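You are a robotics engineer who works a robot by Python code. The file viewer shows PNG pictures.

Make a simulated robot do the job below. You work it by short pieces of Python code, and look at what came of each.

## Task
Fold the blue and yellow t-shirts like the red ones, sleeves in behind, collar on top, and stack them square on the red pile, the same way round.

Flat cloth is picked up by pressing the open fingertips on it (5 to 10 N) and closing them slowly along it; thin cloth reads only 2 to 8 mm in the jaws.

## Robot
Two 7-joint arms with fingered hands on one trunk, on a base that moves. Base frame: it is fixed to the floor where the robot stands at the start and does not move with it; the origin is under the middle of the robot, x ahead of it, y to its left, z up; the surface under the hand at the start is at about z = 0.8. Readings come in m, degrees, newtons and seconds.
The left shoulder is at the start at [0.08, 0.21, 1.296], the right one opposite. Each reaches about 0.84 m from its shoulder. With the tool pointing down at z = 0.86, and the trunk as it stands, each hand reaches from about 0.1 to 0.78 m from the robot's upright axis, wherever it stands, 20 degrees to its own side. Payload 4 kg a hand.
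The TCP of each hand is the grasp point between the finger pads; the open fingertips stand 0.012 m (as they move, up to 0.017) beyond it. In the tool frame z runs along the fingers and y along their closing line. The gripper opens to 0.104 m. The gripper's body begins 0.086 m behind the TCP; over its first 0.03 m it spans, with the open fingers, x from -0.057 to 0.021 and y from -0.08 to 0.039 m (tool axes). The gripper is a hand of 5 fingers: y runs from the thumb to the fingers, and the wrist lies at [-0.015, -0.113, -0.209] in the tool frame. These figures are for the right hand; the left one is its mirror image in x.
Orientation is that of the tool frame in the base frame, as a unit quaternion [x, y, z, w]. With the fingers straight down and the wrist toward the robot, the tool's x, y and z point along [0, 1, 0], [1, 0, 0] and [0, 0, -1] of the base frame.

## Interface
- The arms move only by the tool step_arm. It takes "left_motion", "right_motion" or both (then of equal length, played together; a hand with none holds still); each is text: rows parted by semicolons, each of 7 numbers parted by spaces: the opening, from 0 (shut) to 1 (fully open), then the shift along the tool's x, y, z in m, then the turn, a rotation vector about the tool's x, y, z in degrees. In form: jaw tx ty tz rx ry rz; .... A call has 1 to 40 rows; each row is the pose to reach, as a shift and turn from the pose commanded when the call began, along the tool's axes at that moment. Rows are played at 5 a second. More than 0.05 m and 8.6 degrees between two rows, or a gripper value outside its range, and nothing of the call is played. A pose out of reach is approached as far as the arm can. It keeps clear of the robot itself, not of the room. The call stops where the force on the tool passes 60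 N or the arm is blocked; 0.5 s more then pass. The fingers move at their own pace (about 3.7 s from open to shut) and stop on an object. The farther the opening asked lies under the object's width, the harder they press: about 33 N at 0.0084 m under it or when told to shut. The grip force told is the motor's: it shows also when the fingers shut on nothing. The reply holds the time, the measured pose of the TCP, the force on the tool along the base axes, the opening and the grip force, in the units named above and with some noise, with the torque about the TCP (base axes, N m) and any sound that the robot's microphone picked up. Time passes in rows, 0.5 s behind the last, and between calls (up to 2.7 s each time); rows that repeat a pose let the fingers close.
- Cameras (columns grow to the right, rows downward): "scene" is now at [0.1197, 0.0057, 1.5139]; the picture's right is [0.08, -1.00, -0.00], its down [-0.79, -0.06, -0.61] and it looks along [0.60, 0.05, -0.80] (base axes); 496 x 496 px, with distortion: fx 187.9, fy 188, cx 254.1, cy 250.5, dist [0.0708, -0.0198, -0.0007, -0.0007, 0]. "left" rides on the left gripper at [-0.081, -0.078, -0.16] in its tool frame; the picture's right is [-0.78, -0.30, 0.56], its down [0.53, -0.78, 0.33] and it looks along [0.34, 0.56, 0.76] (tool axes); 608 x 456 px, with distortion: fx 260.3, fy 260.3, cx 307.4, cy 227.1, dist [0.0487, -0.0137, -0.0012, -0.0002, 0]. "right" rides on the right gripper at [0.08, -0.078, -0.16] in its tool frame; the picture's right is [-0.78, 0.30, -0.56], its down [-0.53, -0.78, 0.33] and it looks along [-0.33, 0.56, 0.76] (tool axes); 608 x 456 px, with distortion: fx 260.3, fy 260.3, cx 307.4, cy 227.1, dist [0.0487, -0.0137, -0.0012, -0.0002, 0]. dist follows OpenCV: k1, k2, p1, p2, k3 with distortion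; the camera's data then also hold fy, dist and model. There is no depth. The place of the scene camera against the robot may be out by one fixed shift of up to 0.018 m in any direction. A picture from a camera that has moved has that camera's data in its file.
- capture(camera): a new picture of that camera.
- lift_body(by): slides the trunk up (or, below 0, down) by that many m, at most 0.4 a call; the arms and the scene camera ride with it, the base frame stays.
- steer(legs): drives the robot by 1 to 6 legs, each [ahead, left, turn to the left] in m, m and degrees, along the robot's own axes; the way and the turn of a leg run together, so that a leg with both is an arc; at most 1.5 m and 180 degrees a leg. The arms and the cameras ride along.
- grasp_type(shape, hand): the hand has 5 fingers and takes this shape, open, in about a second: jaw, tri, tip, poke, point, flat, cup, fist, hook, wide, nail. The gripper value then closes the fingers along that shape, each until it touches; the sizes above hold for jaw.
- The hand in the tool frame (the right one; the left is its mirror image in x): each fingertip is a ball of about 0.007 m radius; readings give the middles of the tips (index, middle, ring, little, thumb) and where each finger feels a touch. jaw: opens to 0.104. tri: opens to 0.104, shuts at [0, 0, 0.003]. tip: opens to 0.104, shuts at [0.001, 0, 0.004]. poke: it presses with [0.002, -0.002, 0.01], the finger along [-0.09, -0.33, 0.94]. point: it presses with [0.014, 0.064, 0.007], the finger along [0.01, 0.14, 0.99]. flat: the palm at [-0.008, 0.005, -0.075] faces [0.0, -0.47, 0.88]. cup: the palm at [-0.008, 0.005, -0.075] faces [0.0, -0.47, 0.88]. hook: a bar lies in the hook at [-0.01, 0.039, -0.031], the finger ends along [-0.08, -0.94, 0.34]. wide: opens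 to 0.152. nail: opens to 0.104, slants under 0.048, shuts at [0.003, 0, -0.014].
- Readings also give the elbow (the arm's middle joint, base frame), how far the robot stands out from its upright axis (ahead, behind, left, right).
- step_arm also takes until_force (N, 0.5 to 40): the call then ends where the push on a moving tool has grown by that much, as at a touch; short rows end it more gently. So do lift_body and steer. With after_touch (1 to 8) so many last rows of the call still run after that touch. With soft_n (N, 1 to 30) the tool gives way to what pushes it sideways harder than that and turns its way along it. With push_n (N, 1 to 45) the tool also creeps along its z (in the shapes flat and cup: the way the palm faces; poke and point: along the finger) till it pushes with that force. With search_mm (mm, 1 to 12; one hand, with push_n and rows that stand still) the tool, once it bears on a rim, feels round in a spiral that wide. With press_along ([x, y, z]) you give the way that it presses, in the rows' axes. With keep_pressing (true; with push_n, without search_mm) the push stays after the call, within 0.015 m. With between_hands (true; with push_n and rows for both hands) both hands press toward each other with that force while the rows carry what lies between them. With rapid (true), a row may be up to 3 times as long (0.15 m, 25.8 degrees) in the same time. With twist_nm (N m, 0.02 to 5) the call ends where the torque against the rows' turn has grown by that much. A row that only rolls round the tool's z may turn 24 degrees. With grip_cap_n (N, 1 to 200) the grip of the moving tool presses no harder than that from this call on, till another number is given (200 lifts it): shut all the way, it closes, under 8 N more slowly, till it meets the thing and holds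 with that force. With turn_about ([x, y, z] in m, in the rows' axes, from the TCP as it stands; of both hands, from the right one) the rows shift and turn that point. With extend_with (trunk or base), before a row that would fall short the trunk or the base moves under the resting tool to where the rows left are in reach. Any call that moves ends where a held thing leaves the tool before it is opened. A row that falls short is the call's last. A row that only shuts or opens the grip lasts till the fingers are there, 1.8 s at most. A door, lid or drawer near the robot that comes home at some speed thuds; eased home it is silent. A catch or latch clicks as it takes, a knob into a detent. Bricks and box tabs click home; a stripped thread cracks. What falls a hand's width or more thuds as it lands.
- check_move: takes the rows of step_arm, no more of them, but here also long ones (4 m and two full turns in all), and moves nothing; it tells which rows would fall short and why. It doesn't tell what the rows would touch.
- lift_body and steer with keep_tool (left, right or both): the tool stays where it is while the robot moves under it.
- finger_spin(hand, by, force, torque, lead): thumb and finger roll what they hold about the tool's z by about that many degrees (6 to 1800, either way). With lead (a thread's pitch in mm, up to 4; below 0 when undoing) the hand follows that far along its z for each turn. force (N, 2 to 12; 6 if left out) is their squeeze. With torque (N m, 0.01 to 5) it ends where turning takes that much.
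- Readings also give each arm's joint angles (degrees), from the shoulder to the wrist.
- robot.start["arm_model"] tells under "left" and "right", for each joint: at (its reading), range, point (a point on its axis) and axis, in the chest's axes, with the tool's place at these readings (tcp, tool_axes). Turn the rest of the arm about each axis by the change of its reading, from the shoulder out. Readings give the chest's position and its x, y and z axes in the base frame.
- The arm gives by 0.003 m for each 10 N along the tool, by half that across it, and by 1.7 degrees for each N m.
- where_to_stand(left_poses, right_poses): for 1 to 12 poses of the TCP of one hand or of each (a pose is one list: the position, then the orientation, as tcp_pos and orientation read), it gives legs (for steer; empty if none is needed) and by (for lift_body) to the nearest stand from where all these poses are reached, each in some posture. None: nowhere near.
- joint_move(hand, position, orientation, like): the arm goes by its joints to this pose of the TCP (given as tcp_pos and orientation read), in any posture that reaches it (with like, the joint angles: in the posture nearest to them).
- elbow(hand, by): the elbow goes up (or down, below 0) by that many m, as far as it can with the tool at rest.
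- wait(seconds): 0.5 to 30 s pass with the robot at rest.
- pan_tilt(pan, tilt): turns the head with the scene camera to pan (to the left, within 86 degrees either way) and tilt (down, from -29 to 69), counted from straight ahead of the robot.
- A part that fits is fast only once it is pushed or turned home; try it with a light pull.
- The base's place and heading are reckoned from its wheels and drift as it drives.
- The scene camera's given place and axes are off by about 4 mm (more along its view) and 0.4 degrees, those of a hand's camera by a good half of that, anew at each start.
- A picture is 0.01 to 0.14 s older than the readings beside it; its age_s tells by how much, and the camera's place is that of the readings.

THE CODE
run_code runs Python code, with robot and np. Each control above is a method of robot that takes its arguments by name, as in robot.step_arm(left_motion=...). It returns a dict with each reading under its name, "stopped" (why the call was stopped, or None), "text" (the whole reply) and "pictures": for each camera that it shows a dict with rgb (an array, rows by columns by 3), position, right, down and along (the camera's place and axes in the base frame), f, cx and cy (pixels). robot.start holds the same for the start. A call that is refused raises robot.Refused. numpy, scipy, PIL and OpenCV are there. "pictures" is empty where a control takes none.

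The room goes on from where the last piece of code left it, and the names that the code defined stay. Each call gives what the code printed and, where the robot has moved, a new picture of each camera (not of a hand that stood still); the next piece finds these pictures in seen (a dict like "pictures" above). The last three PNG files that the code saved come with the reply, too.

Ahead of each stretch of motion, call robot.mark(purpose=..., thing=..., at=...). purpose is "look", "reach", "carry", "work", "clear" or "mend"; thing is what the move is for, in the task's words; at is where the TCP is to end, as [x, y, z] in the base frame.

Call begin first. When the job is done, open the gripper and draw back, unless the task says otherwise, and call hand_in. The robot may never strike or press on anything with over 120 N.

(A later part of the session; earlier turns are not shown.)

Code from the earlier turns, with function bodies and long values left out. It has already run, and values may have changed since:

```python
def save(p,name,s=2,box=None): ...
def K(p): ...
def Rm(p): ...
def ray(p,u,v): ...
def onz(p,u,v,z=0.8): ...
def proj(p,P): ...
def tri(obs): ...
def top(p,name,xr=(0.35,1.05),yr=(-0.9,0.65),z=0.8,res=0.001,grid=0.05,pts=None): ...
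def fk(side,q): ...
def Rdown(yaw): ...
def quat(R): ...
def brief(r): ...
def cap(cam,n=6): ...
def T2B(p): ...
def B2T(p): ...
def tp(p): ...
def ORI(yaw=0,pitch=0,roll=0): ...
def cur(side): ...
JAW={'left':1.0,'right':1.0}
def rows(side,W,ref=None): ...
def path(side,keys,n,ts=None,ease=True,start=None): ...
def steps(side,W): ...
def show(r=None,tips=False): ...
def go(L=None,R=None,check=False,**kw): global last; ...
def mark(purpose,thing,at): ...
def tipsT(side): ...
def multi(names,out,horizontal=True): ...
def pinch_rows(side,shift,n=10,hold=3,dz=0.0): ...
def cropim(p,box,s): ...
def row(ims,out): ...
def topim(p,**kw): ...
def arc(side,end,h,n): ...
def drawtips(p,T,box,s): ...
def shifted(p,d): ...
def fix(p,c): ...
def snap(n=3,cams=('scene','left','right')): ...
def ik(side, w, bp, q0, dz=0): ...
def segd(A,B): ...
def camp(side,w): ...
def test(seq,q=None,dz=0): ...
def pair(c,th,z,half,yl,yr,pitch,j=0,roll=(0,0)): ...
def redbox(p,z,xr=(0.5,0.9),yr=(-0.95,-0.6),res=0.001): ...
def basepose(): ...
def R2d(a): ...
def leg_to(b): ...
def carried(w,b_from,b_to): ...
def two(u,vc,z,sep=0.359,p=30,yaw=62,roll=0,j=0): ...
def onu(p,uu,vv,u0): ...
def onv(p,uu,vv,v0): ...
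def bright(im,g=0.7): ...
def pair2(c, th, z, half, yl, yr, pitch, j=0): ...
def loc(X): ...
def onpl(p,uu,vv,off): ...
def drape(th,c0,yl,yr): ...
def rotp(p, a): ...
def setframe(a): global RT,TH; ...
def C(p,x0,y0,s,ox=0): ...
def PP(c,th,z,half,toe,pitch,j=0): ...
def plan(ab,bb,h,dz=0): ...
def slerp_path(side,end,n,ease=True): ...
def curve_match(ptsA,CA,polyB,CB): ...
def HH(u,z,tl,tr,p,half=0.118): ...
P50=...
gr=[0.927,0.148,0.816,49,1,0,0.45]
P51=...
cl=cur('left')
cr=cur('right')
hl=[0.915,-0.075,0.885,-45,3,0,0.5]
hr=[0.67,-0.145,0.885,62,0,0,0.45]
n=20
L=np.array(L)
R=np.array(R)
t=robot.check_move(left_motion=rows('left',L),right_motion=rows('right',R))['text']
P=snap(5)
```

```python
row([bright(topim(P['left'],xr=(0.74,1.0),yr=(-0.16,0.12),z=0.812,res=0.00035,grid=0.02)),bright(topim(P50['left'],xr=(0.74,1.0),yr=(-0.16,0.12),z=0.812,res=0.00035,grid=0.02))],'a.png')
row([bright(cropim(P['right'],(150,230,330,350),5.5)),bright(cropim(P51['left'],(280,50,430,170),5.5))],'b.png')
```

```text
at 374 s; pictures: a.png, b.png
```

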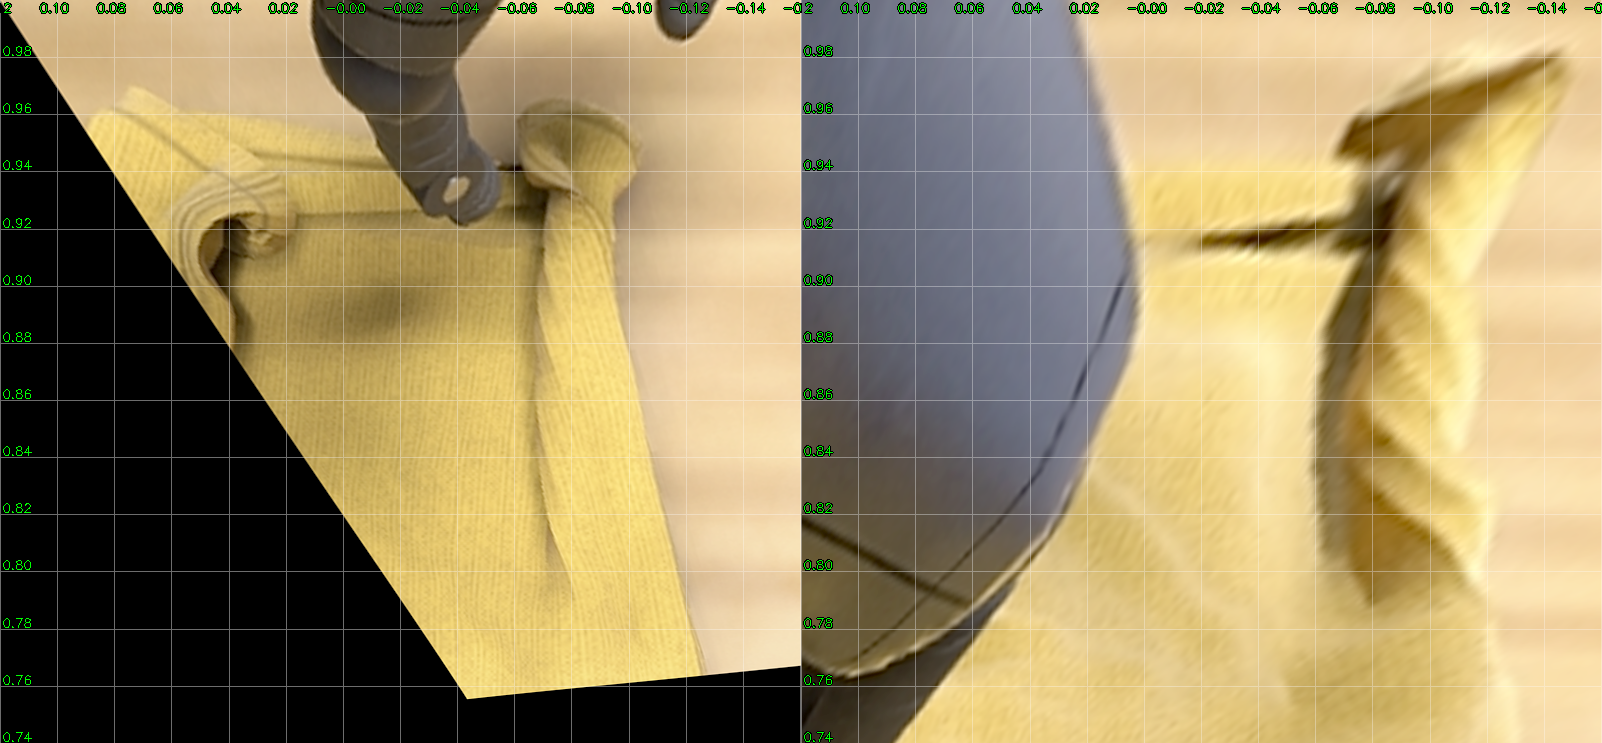

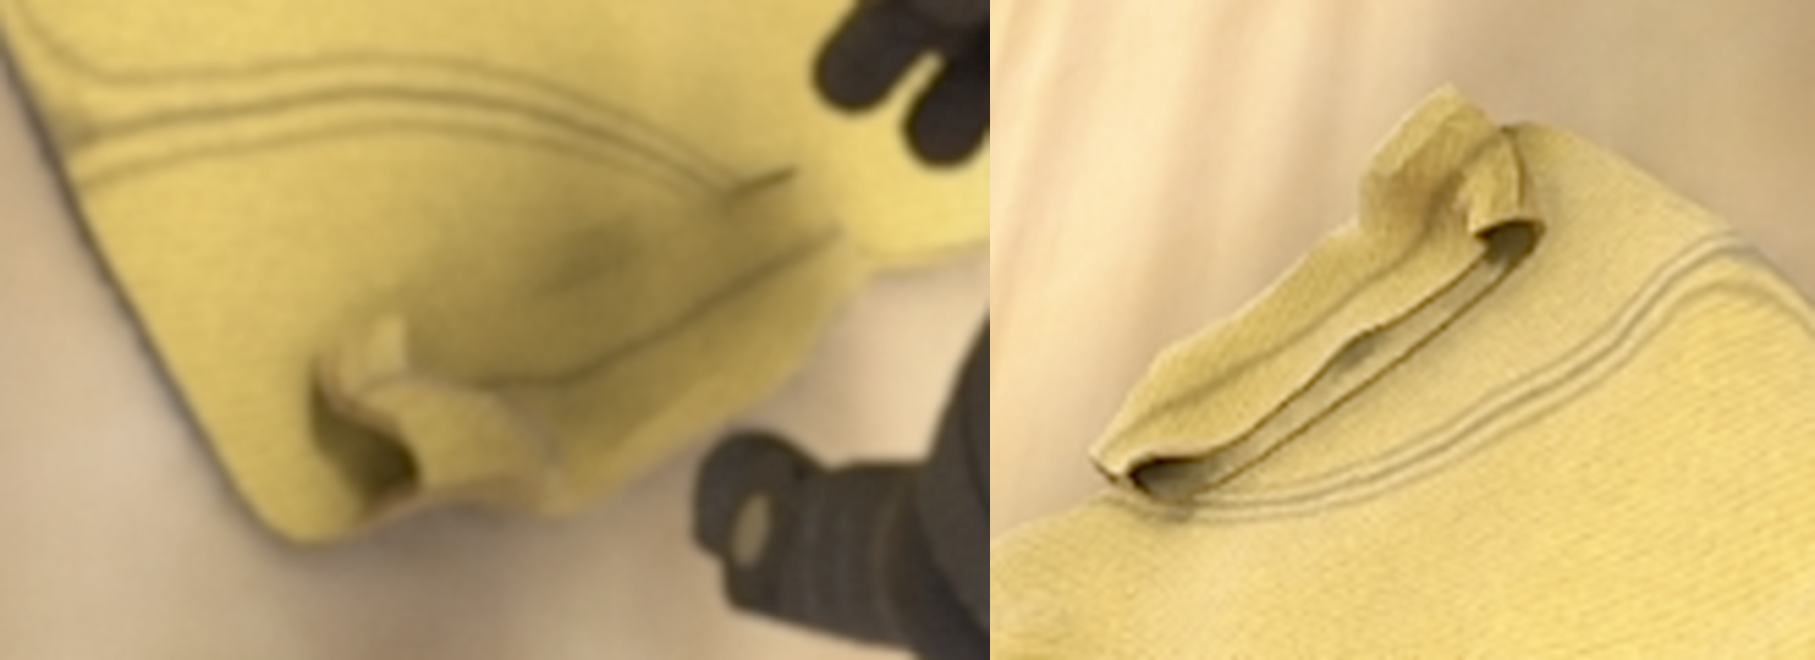

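```python
P=snap(8); P52=P
row([bright(cropim(P['right'],(140,30,310,170),6),0.8),cropim(P['scene'],(222,295,272,360),13)],'a.png')
```

```text
at 374 s; pictures: a.png
```

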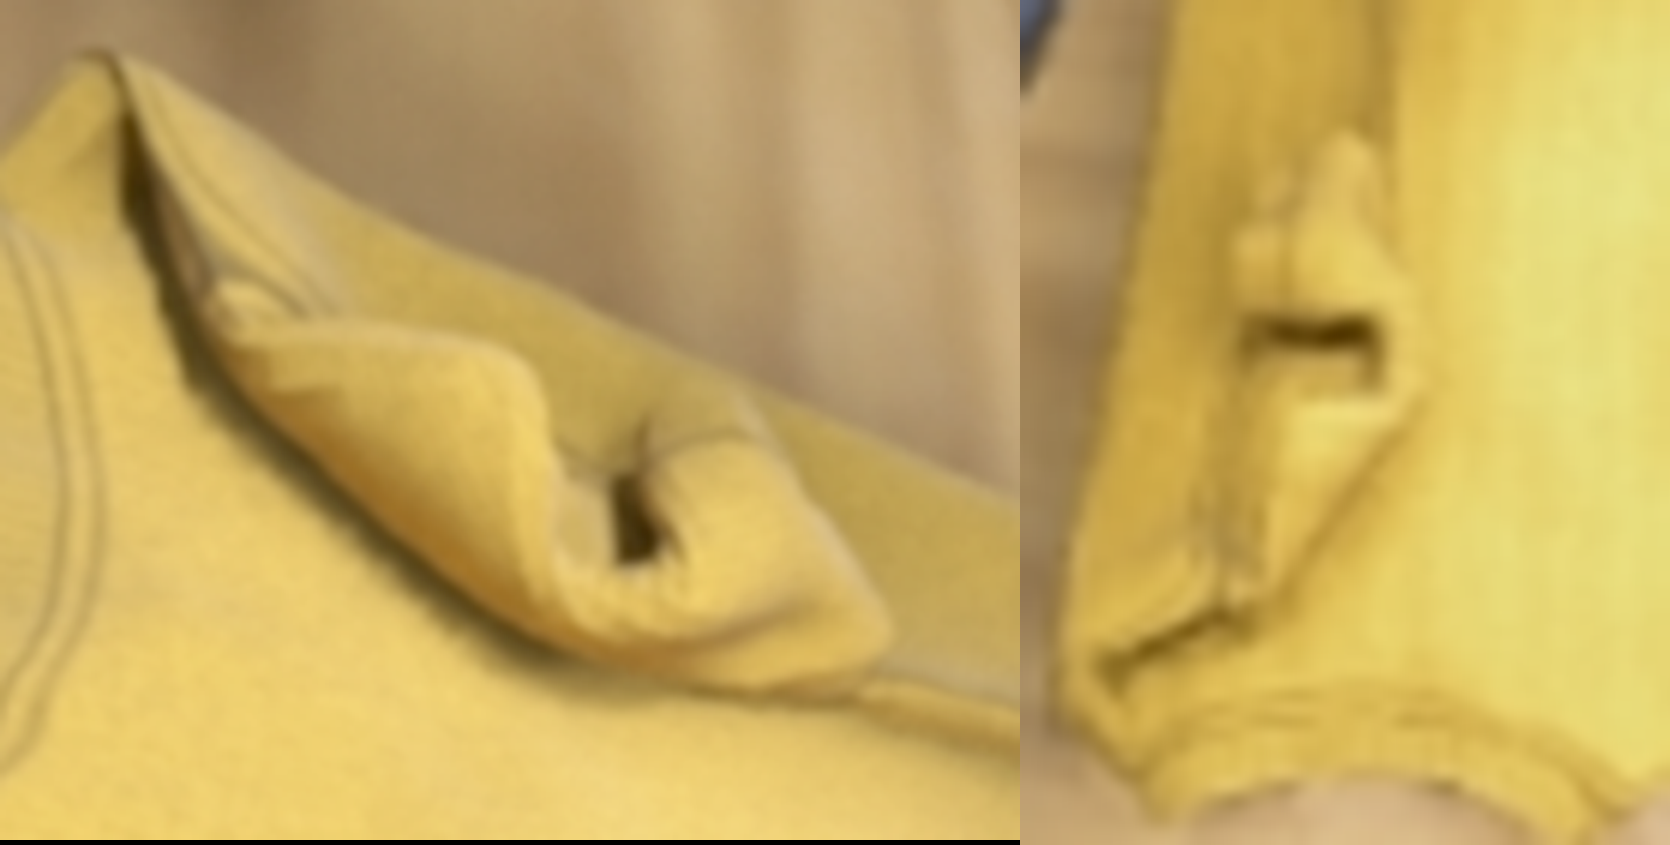

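```python
Rr=C(P['right'],140,30,6); Ss=C(P['scene'],222,295,13,1020)
for n,o in [('near wing',[Rr(530,365),Ss(1290,410)]),('far wing cuff',[Rr(728,390),Ss(1238,235)]),('far tip',[Rr(890,630),Ss(1345,135)]),('inner',[Rr(600,640),Ss(1415,385)]),('hole',[Rr(640,550),Ss(1365,330)]),('armhole',[Rr(228,295),Ss(1240,595)]),('shoulder',[Rr(100,52),Ss(1080,700)])]:
    X,e=tri(o); print(n,X.round(3),e)
```

```text
near wing [0.633 0.056 0.838] [array([2.3, 0.6]), array([-0.1,  0.7])]
far wing cuff [0.677 0.077 0.832] [array([4.3, 1.2]), array([-0.4,  1.4])]
far tip [0.718 0.052 0.813] [array([1.3, 0.4]), array([-0.2,  0.4])]
inner [0.652 0.024 0.813] [array([0., 0.]), array([-0., -0.])]
hole [0.659 0.039 0.823] [array([2.7, 0.7]), array([-0.2,  0.9])]
armhole [0.591 0.064 0.82 ] [array([4. , 0.7]), array([-0. ,  1.2])]
shoulder [0.567 0.101 0.822] [array([0.3, 0.1]), array([-0. ,  0.1])]
at 374 s; pictures: none, as the robot has not moved
```

```python
g=[0.643,0.054,0.833,72,12,0,0.45]
R=list(path('right',[[0.648,0.035,0.878,70,12,0,0.45],g],11,ts=[0.7,1]))
for i in range(1,7): R.append(np.r_[g[:6],0.45*(1-i/6)])
R+=[R[-1]]*2
R+=list(path('right',[[0.645,0.03,0.845,72,10,0,0],[0.648,-0.008,0.826,72,8,0,0]],6,start=R[-1])); R=np.array(R)
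print(steps('right',R)); print(robot.check_move(right_motion=rows('right',R))['text'][:500])
test([('g',basepose(),cur('left'),g)])
```

```text
(np.float64(0.03131688284907041), np.float64(2.5467820056238226))
every row is in reach
right fingertips at the last pose, as now bent (base frame): [[0.647, 0.082, 0.827], [0.663, 0.079, 0.827], [0.68, 0.075, 0.831], [0.694, 0.071, 0.843], [0.64, 0.022, 0.819]]
g          left  err 0.000 reach 0.508 [-18.  38. -11.  57.  20. -56. -21.] elbow [0.57 0.16 1.05]
g          right err 0.000 reach 0.360 [ 41. -22. -51.  99.  30. -66. -76.] elbow [ 0.31 -0.14  1.02]
           arms 0.220 cams 0.275
at 374 s; pictures: scene
```

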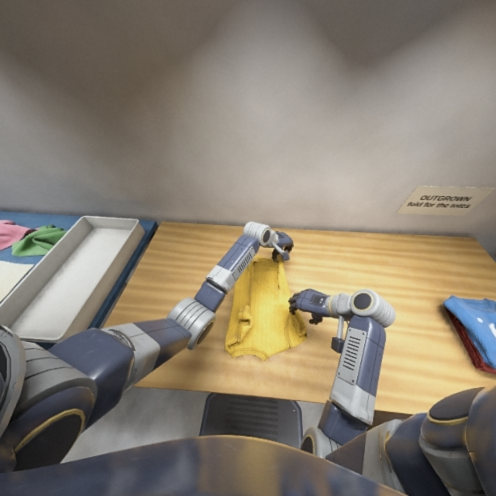

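```python
mark('work','yellow t-shirt left sleeve',R[-1]); go(None,R,grip_cap_n=12); show()
P=snap(4); P53=P
row([bright(cropim(P['right'],(60,20,460,400),2.4)),topim(P['scene'],xr=(0.5,0.85),yr=(-0.2,0.16),z=0.812,res=0.0005)],'a.png')
```

```text
t 379.1 stopped stopped in row 16 (right hand): the held thing left the tool; the commanded pose is now the measured one
left [ 0.9141 -0.0758  0.885 ] [-45.3   2.9   0.2] F [ 0.7  0.4 -0.3] open 0.0511 grip 0.0 elbow [0.571 0.16  1.047] q [-18.3, 37.8, -10.6, 56.9, 20.1, -56.5, -21.9]
right [0.6424 0.0543 0.8334] [71.9 11.9  0.3] F [-0.6  1.5 -0.8] open 0.0133 grip 0.1 elbow [ 0.317 -0.175  1.013] q [29.3, -16.5, -45.6, 98.4, 33.1, -63.0, -68.7]
  >> right joints allow a turn about the tool's z of: [20.0, -90.0]
  >> stopped in row 16 (right hand): the held thing left the tool; the commanded pose is now the measured one
at 379 s; pictures: scene, right, a.png
```

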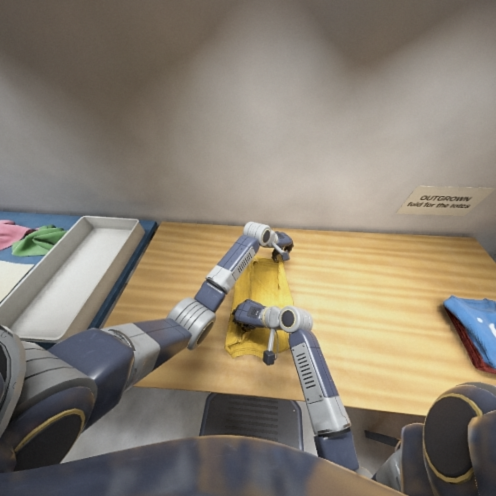

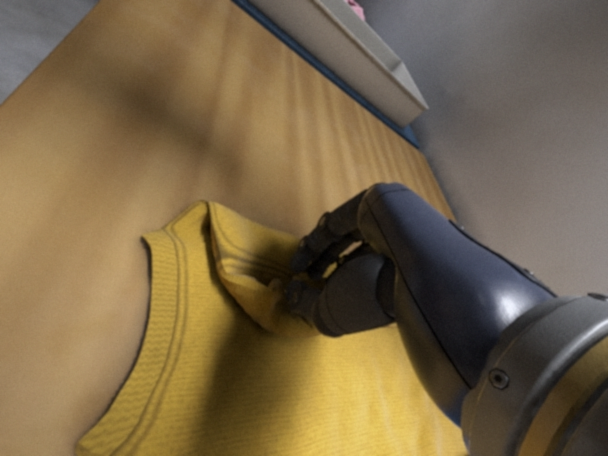

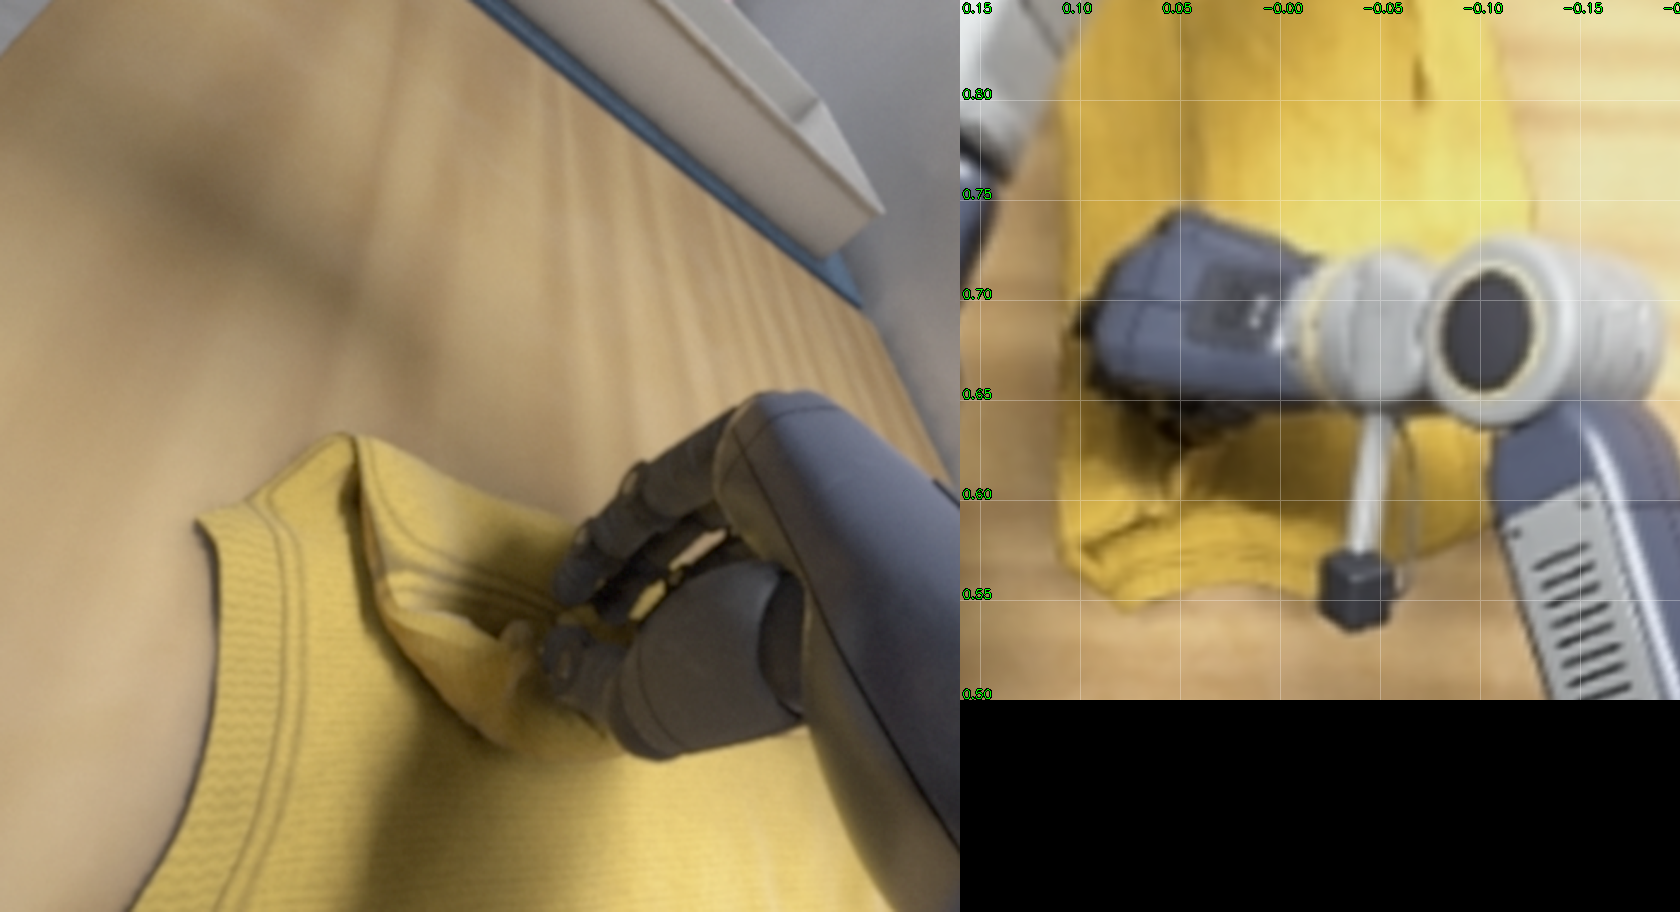

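```python
JAW['right']=0.13
k0=[0.642,0.04,0.829,75,-3,0,0.5]; k1=[0.645,-0.055,0.823,75,-4,0,0.5]; hr=[0.657,-0.14,0.87,78,0,0,0.42]
R=list(path('right',[[0.642,0.047,0.834,73,4,0,0.33],k0],4,ease=False))
R+=list(path('right',[k1,[0.65,-0.10,0.858,76,-2,0,0.46],hr],11,ts=[0.6,0.82,1],start=R[-1])); R=np.array(R)
print(steps('right',R)); t=robot.check_move(right_motion=rows('right',R))['text']; print(t[:200])
if t.startswith('every row'):
    mark('work','yellow t-shirt left sleeve',k1); go(None,R); show()
    P=snap(4); P54=P
    row([bright(cropim(P['right'],(60,20,460,400),2.4)),topim(P['scene'],xr=(0.5,0.85),yr=(-0.2,0.16),z=0.812,res=0.0005)],'a.png')
```

```text
(np.float64(0.031006933986472796), np.float64(4.002612014084543))
every row is in reach
right fingertips at the last pose, as now bent (base frame): [[0.662, -0.068, 0.866], [0.679, -0.068, 0.866], [0.696, -0.072, 0.87], [0.711, -0.071, 0.882], [0.665, -0.092, 0.868
t 383.5 stopped None
left [ 0.9141 -0.0761  0.8849] [-45.3   2.8   0.2] F [ 0.8  0.2 -0.5] open 0.0511 grip 0.1 elbow [0.571 0.16  1.047] q [-18.3, 37.8, -10.6, 57.0, 20.1, -56.5, -21.9]
right [ 0.6571 -0.139   0.8696] [78.1 -0.1  0.2] F [-0.5  0.5 -1.9] open 0.0437 grip 0.1 elbow [ 0.365 -0.186  1.   ] q [37.8, -6.4, -25.3, 107.3, 34.8, -100.0, -84.0]
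  >> right joints allow a turn about the tool's z of: [30.0, -200.0]
at 384 s; pictures: scene, right, a.png
```

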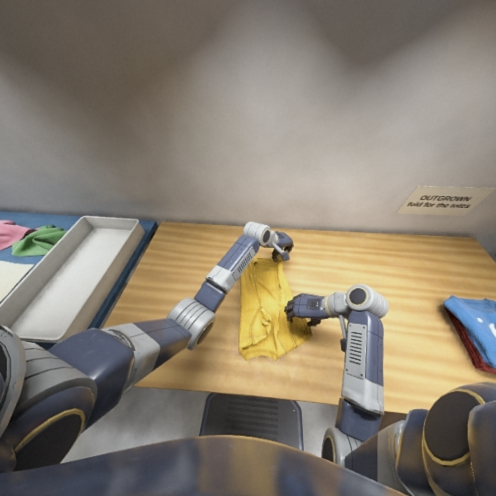

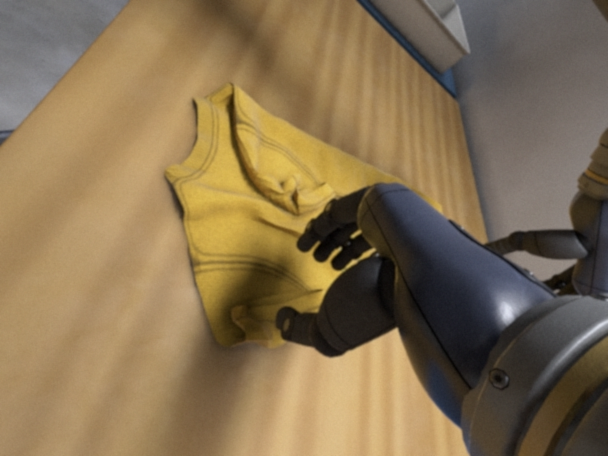

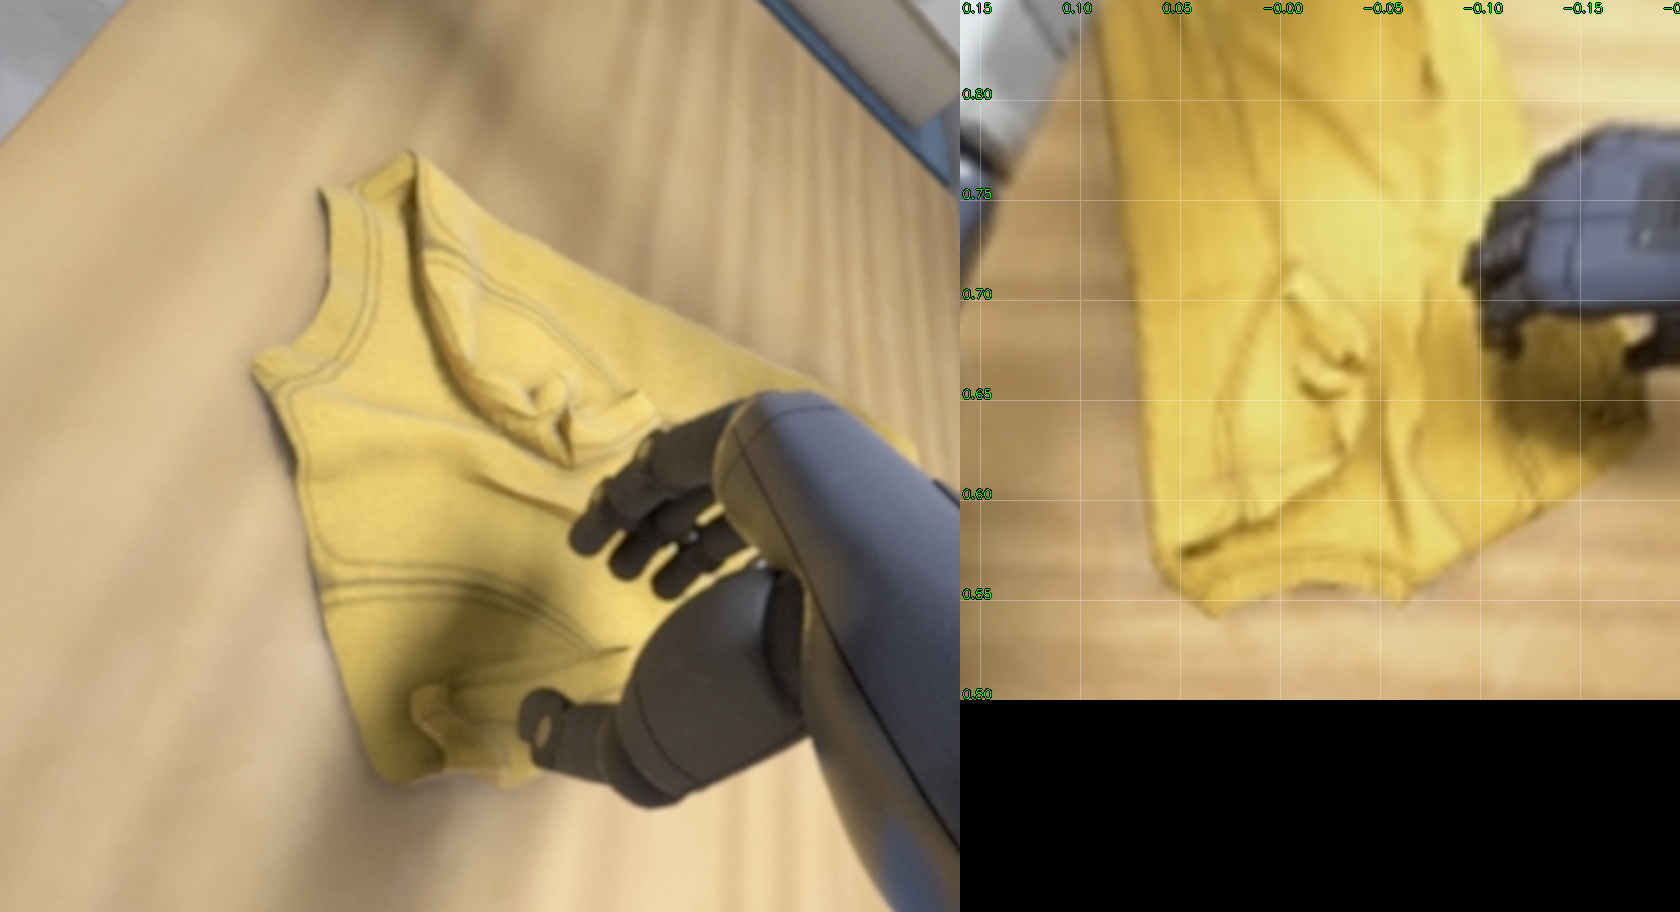

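```python
P=snap(6); P54=P
row([bright(topim(P['left'],xr=(0.74,1.0),yr=(-0.16,0.12),z=0.812,res=0.0004,grid=0.02)),bright(topim(P['right'],xr=(0.52,0.78),yr=(-0.22,0.1),z=0.812,res=0.0004,grid=0.02))],'a.png')
topim(P['scene'],xr=(0.5,1.0),yr=(-0.22,0.14),z=0.81,res=0.0006).save('b.png')
```

```text
at 384 s; pictures: a.png, b.png
```

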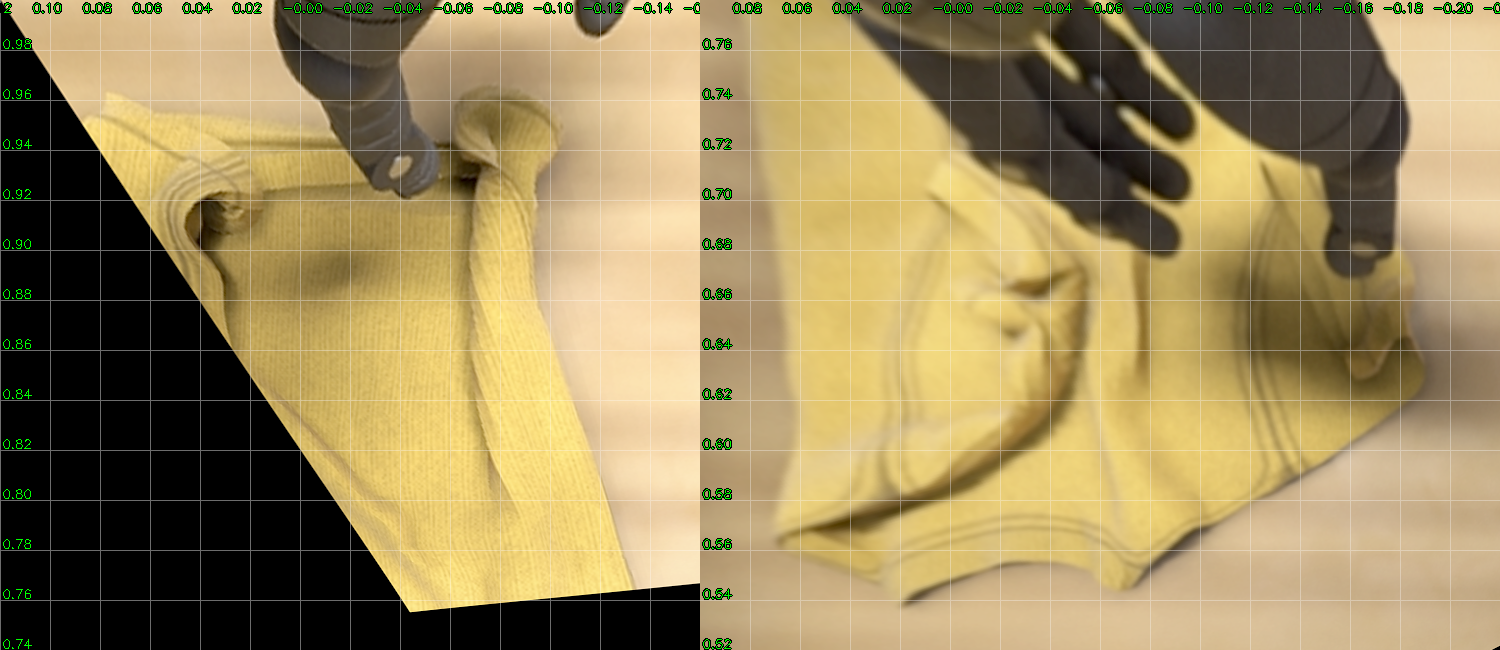

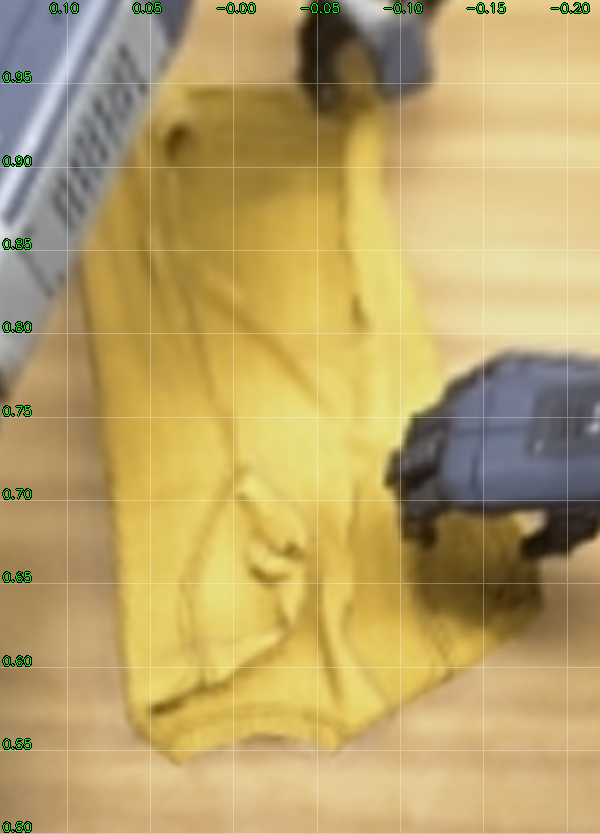

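```python
gr=[0.666,-0.167,0.818,80,0,0,0.4]
R=path('right',[[0.663,-0.163,0.845,79,0,0,0.4],gr],4)
t=robot.check_move(right_motion=rows('right',R))['text']; print(t[:100])
if t.startswith('every row'):
    mark('reach','yellow t-shirt right sleeve',gr); go(None,R)
    R=np.array([cur('right')]*4+pinch_rows('right',(0,0),n=8,hold=2)); go(None,R,push_n=6,grip_cap_n=15); show()
    c=cur('right'); e=[0.664,-0.204,0.826,80,0,0,0]
    R=path('right',[[0.666,-0.175,0.824,80,0,0,0],e],5)
    mark('work','yellow t-shirt right sleeve',e); go(None,R); show()
    P=snap(4); P55=P
    row([bright(cropim(P['right'],(60,0,460,400),2.2)),topim(P['scene'],xr=(0.5,1.0),yr=(-0.24,0.14),z=0.81,res=0.0006)],'a.png')
```

```text
every row is in reach
right fingertips at the last pose, as now bent (base frame): [[0.675, -0.077, 
t 388.9 stopped None
left [ 0.9138 -0.0757  0.8851] [-45.3   2.9   0.2] F [ 1.   0.2 -0.5] open 0.0511 grip 0.0 elbow [0.571 0.16  1.047] q [-18.3, 37.8, -10.6, 56.9, 20.1, -56.4, -22.0]
right [ 0.6667 -0.166   0.8121] [79.9  0.3 -0.6] F [-1.   3.4  6.1] open 0.0129 grip 15.4 elbow [ 0.372 -0.189  0.999] q [39.3, -4.8, -21.5, 95.0, 35.4, -94.5, -96.2]
  >> left_mean force: [1.02, 0.36, -0.6]
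  >> right_mean force: [-0.6, 2.53, 4.82]
  >> right joints allow a turn about the tool's z of: [40.0, -190.0]
t 390.4 stopped None
left [ 0.9141 -0.0762  0.885 ] [-45.3   2.8   0.2] F [ 1.   0.9 -1.2] open 0.0511 grip 0.0 elbow [0.571 0.16  1.047] q [-18.3, 37.8, -10.6, 57.0, 20.1, -56.5, -21.9]
right [ 0.6632 -0.2055  0.8234] [80.   0.2  0.4] F [ 0.8  1.  -2.2] open 0.0081 grip 15.1 elbow [ 0.385 -0.196  0.997] q [42.0, -1.9, -17.5, 94.9, 36.0, -101.3, -99.7]
  >> right joints allow a turn about the tool's z of: [50.0, -190.0]
at 391 s; pictures: scene, right, a.png
```

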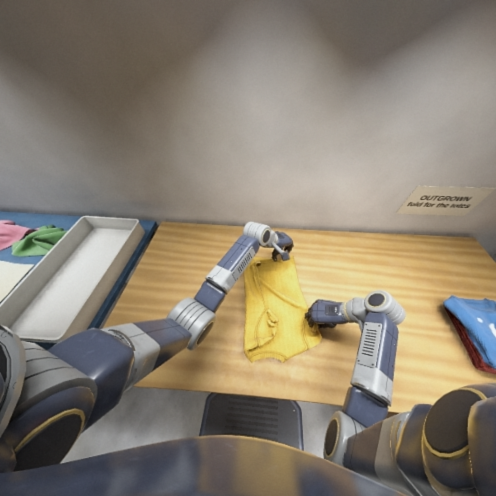

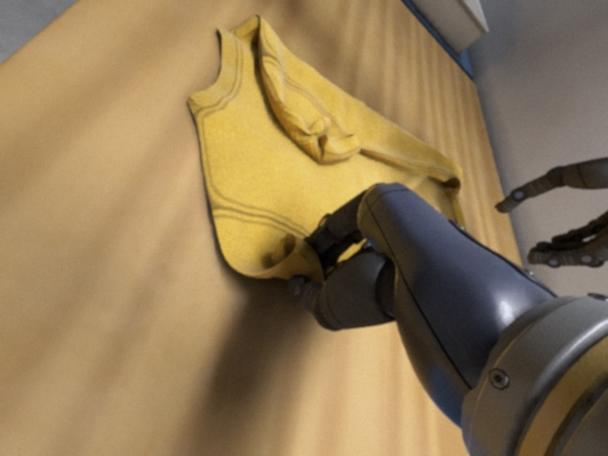

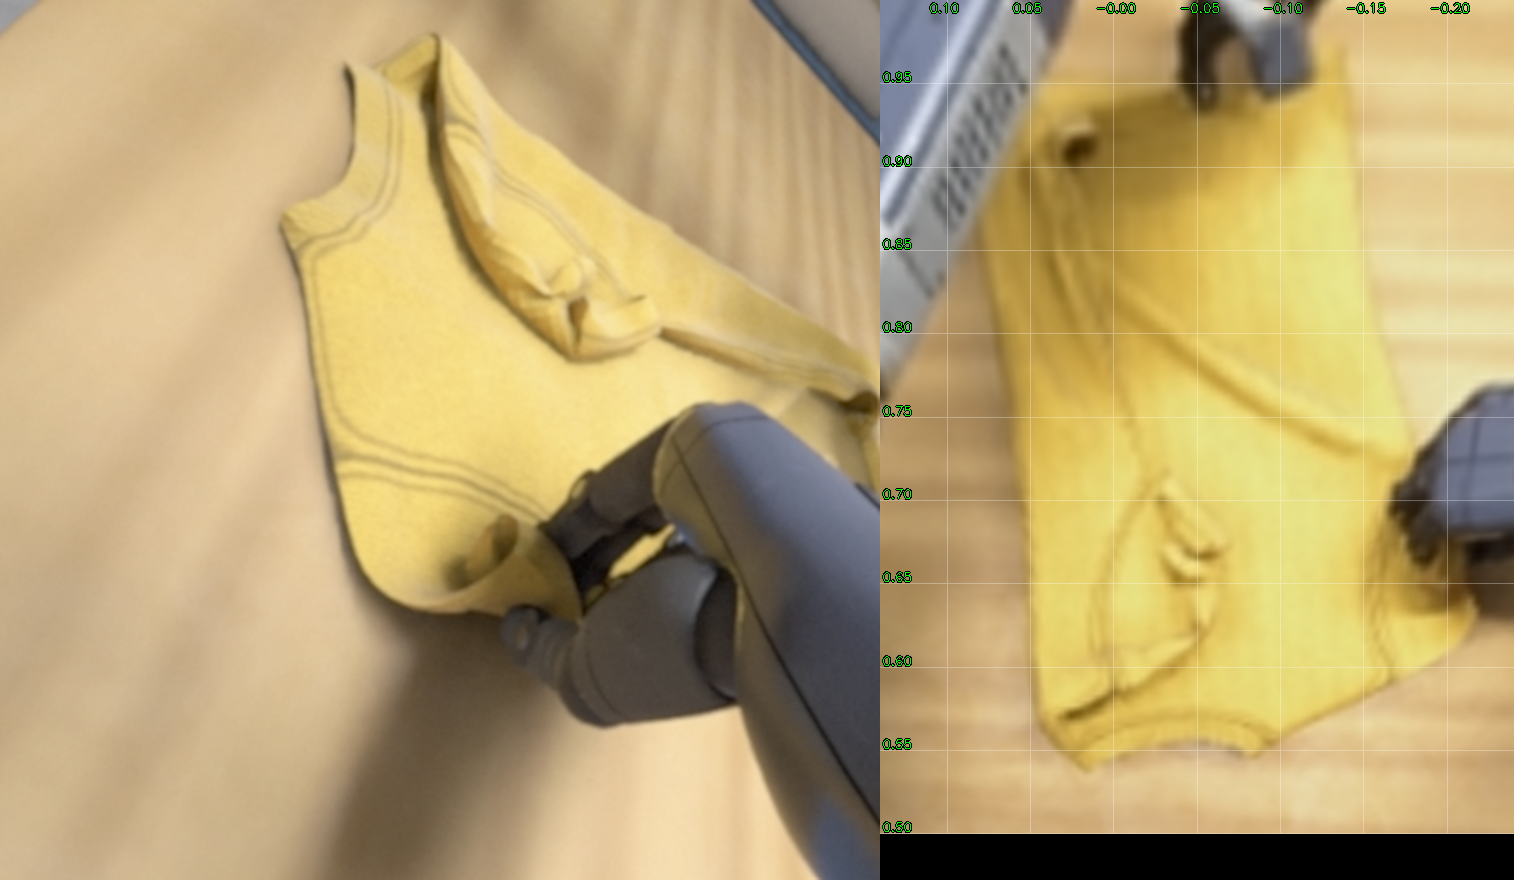

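```python
row([bright(topim(P['left'],xr=(0.74,1.0),yr=(-0.2,0.12),z=0.81,res=0.0004,grid=0.02)),bright(cropim(P['left'],(240,160,608,456),2.2))],'a.png')
```

```text
at 391 s; pictures: a.png
```

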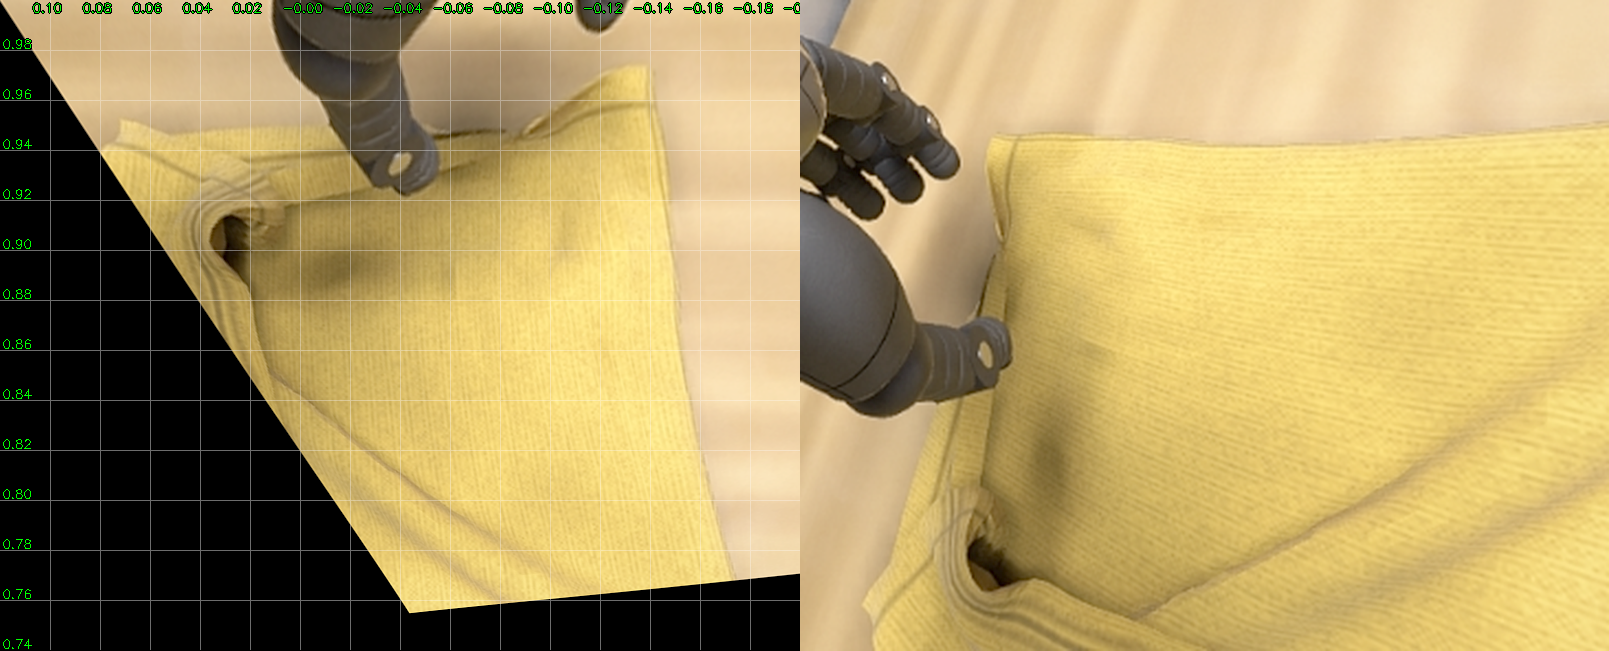

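```python
gl=[0.928,-0.137,0.816,-49,1,0,0.4]
L=path('left',[[0.925,-0.128,0.85,-48,1,0,0.42],gl],6)
t=robot.check_move(left_motion=rows('left',L))['text']; print(t[:100])
if t.startswith('every row'):
    mark('reach','yellow t-shirt right hem corner',gl); go(L)
    L=np.array([cur('left')]*4+pinch_rows('left',(-0.006,0.007),n=8,hold=2)); go(L,push_n=6,grip_cap_n=15); show()
    el=[0.914,-0.056,0.826,-49,3,0,0]; er=[0.646,-0.042,0.84,78,0,0,0]
    L=arc('left',el,0.03,12); R=arc('right',er,0.05,12)
    t=robot.check_move(left_motion=rows('left',L),right_motion=rows('right',R))['text']; print(t[:200])
    if t.startswith('every row'):
        mark('work','yellow t-shirt right side',er); go(L,R); show()
        P=snap(4); P56=P
        row([bright(cropim(P['left'],(0,0,608,456),1.5)),bright(cropim(P['right'],(0,0,608,456),1.5))],'b.png')
        row([topim(P['scene'],xr=(0.5,1.0),yr=(-0.2,0.14),z=0.812,res=0.0006),topim(P['right'],xr=(0.52,0.8),yr=(-0.16,0.08),z=0.812,res=0.0004,grid=0.02),topim(P['left'],xr=(0.72,1.0),yr=(-0.14,0.1),z=0.812,res=0.0004,grid=0.02)],'a.png')
```

```text
every row is in reach
left fingertips at the last pose, as now bent (base frame): [[0.956, -0.08, 0.
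t 396.0 stopped None
left [ 0.9252 -0.1329  0.8115] [-48.7   2.   -0.1] F [ 0.5 -4.5  7.6] open 0.0089 grip 15.1 elbow [0.603 0.119 1.085] q [-26.1, 49.1, -9.6, 24.4, 27.1, -37.2, -30.3]
right [ 0.6634 -0.2059  0.8229] [80.   0.1  0.3] F [ 0.3  1.  -1. ] open 0.0059 grip 14.5 elbow [ 0.386 -0.197  0.997] q [42.0, -1.7, -17.5, 94.6, 36.0, -101.1, -99.6]
  >> left_mean force: [1.58, -4.26, 7.2]
  >> left_touch: [[-0.0098, 0.0129, 0.012], -, -, -, -]
  >> right_mean force: [0.16, 1.12, -1.02]
  >> left joints allow a turn about the tool's z of: [10.0, -60.0]
every row is in reach
left fingertips at the last pose, as now bent (base frame): [[0.917, 0.017, 0.818], [0.927, 0.03, 0.818], [0.936, 0.045, 0.822], [0.948, 0.055, 0.834], [0.908, 0.031, 0.821]]
rig
t 399.7 stopped None
left [ 0.9117 -0.0532  0.8216] [-49.3   1.9   0.1] F [ 1.8 -1.5  0.8] open 0.0059 grip 15.1 elbow [0.567 0.167 1.043] q [-16.1, 36.5, -9.6, 47.1, 27.1, -49.3, -35.3]
right [ 0.6457 -0.0417  0.8399] [78.  -0.2  0.2] F [-0.3  1.4 -0.9] open 0.0059 grip 15.6 elbow [ 0.34  -0.19   1.005] q [25.7, -10.8, -33.6, 104.0, 28.9, -82.8, -71.7]
  >> left joints allow a turn about the tool's z of: [40.0, -100.0]
  >> right joints allow a turn about the tool's z of: [30.0, -120.0]
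at 401 s; pictures: scene, right, left, b.png, a.png
```

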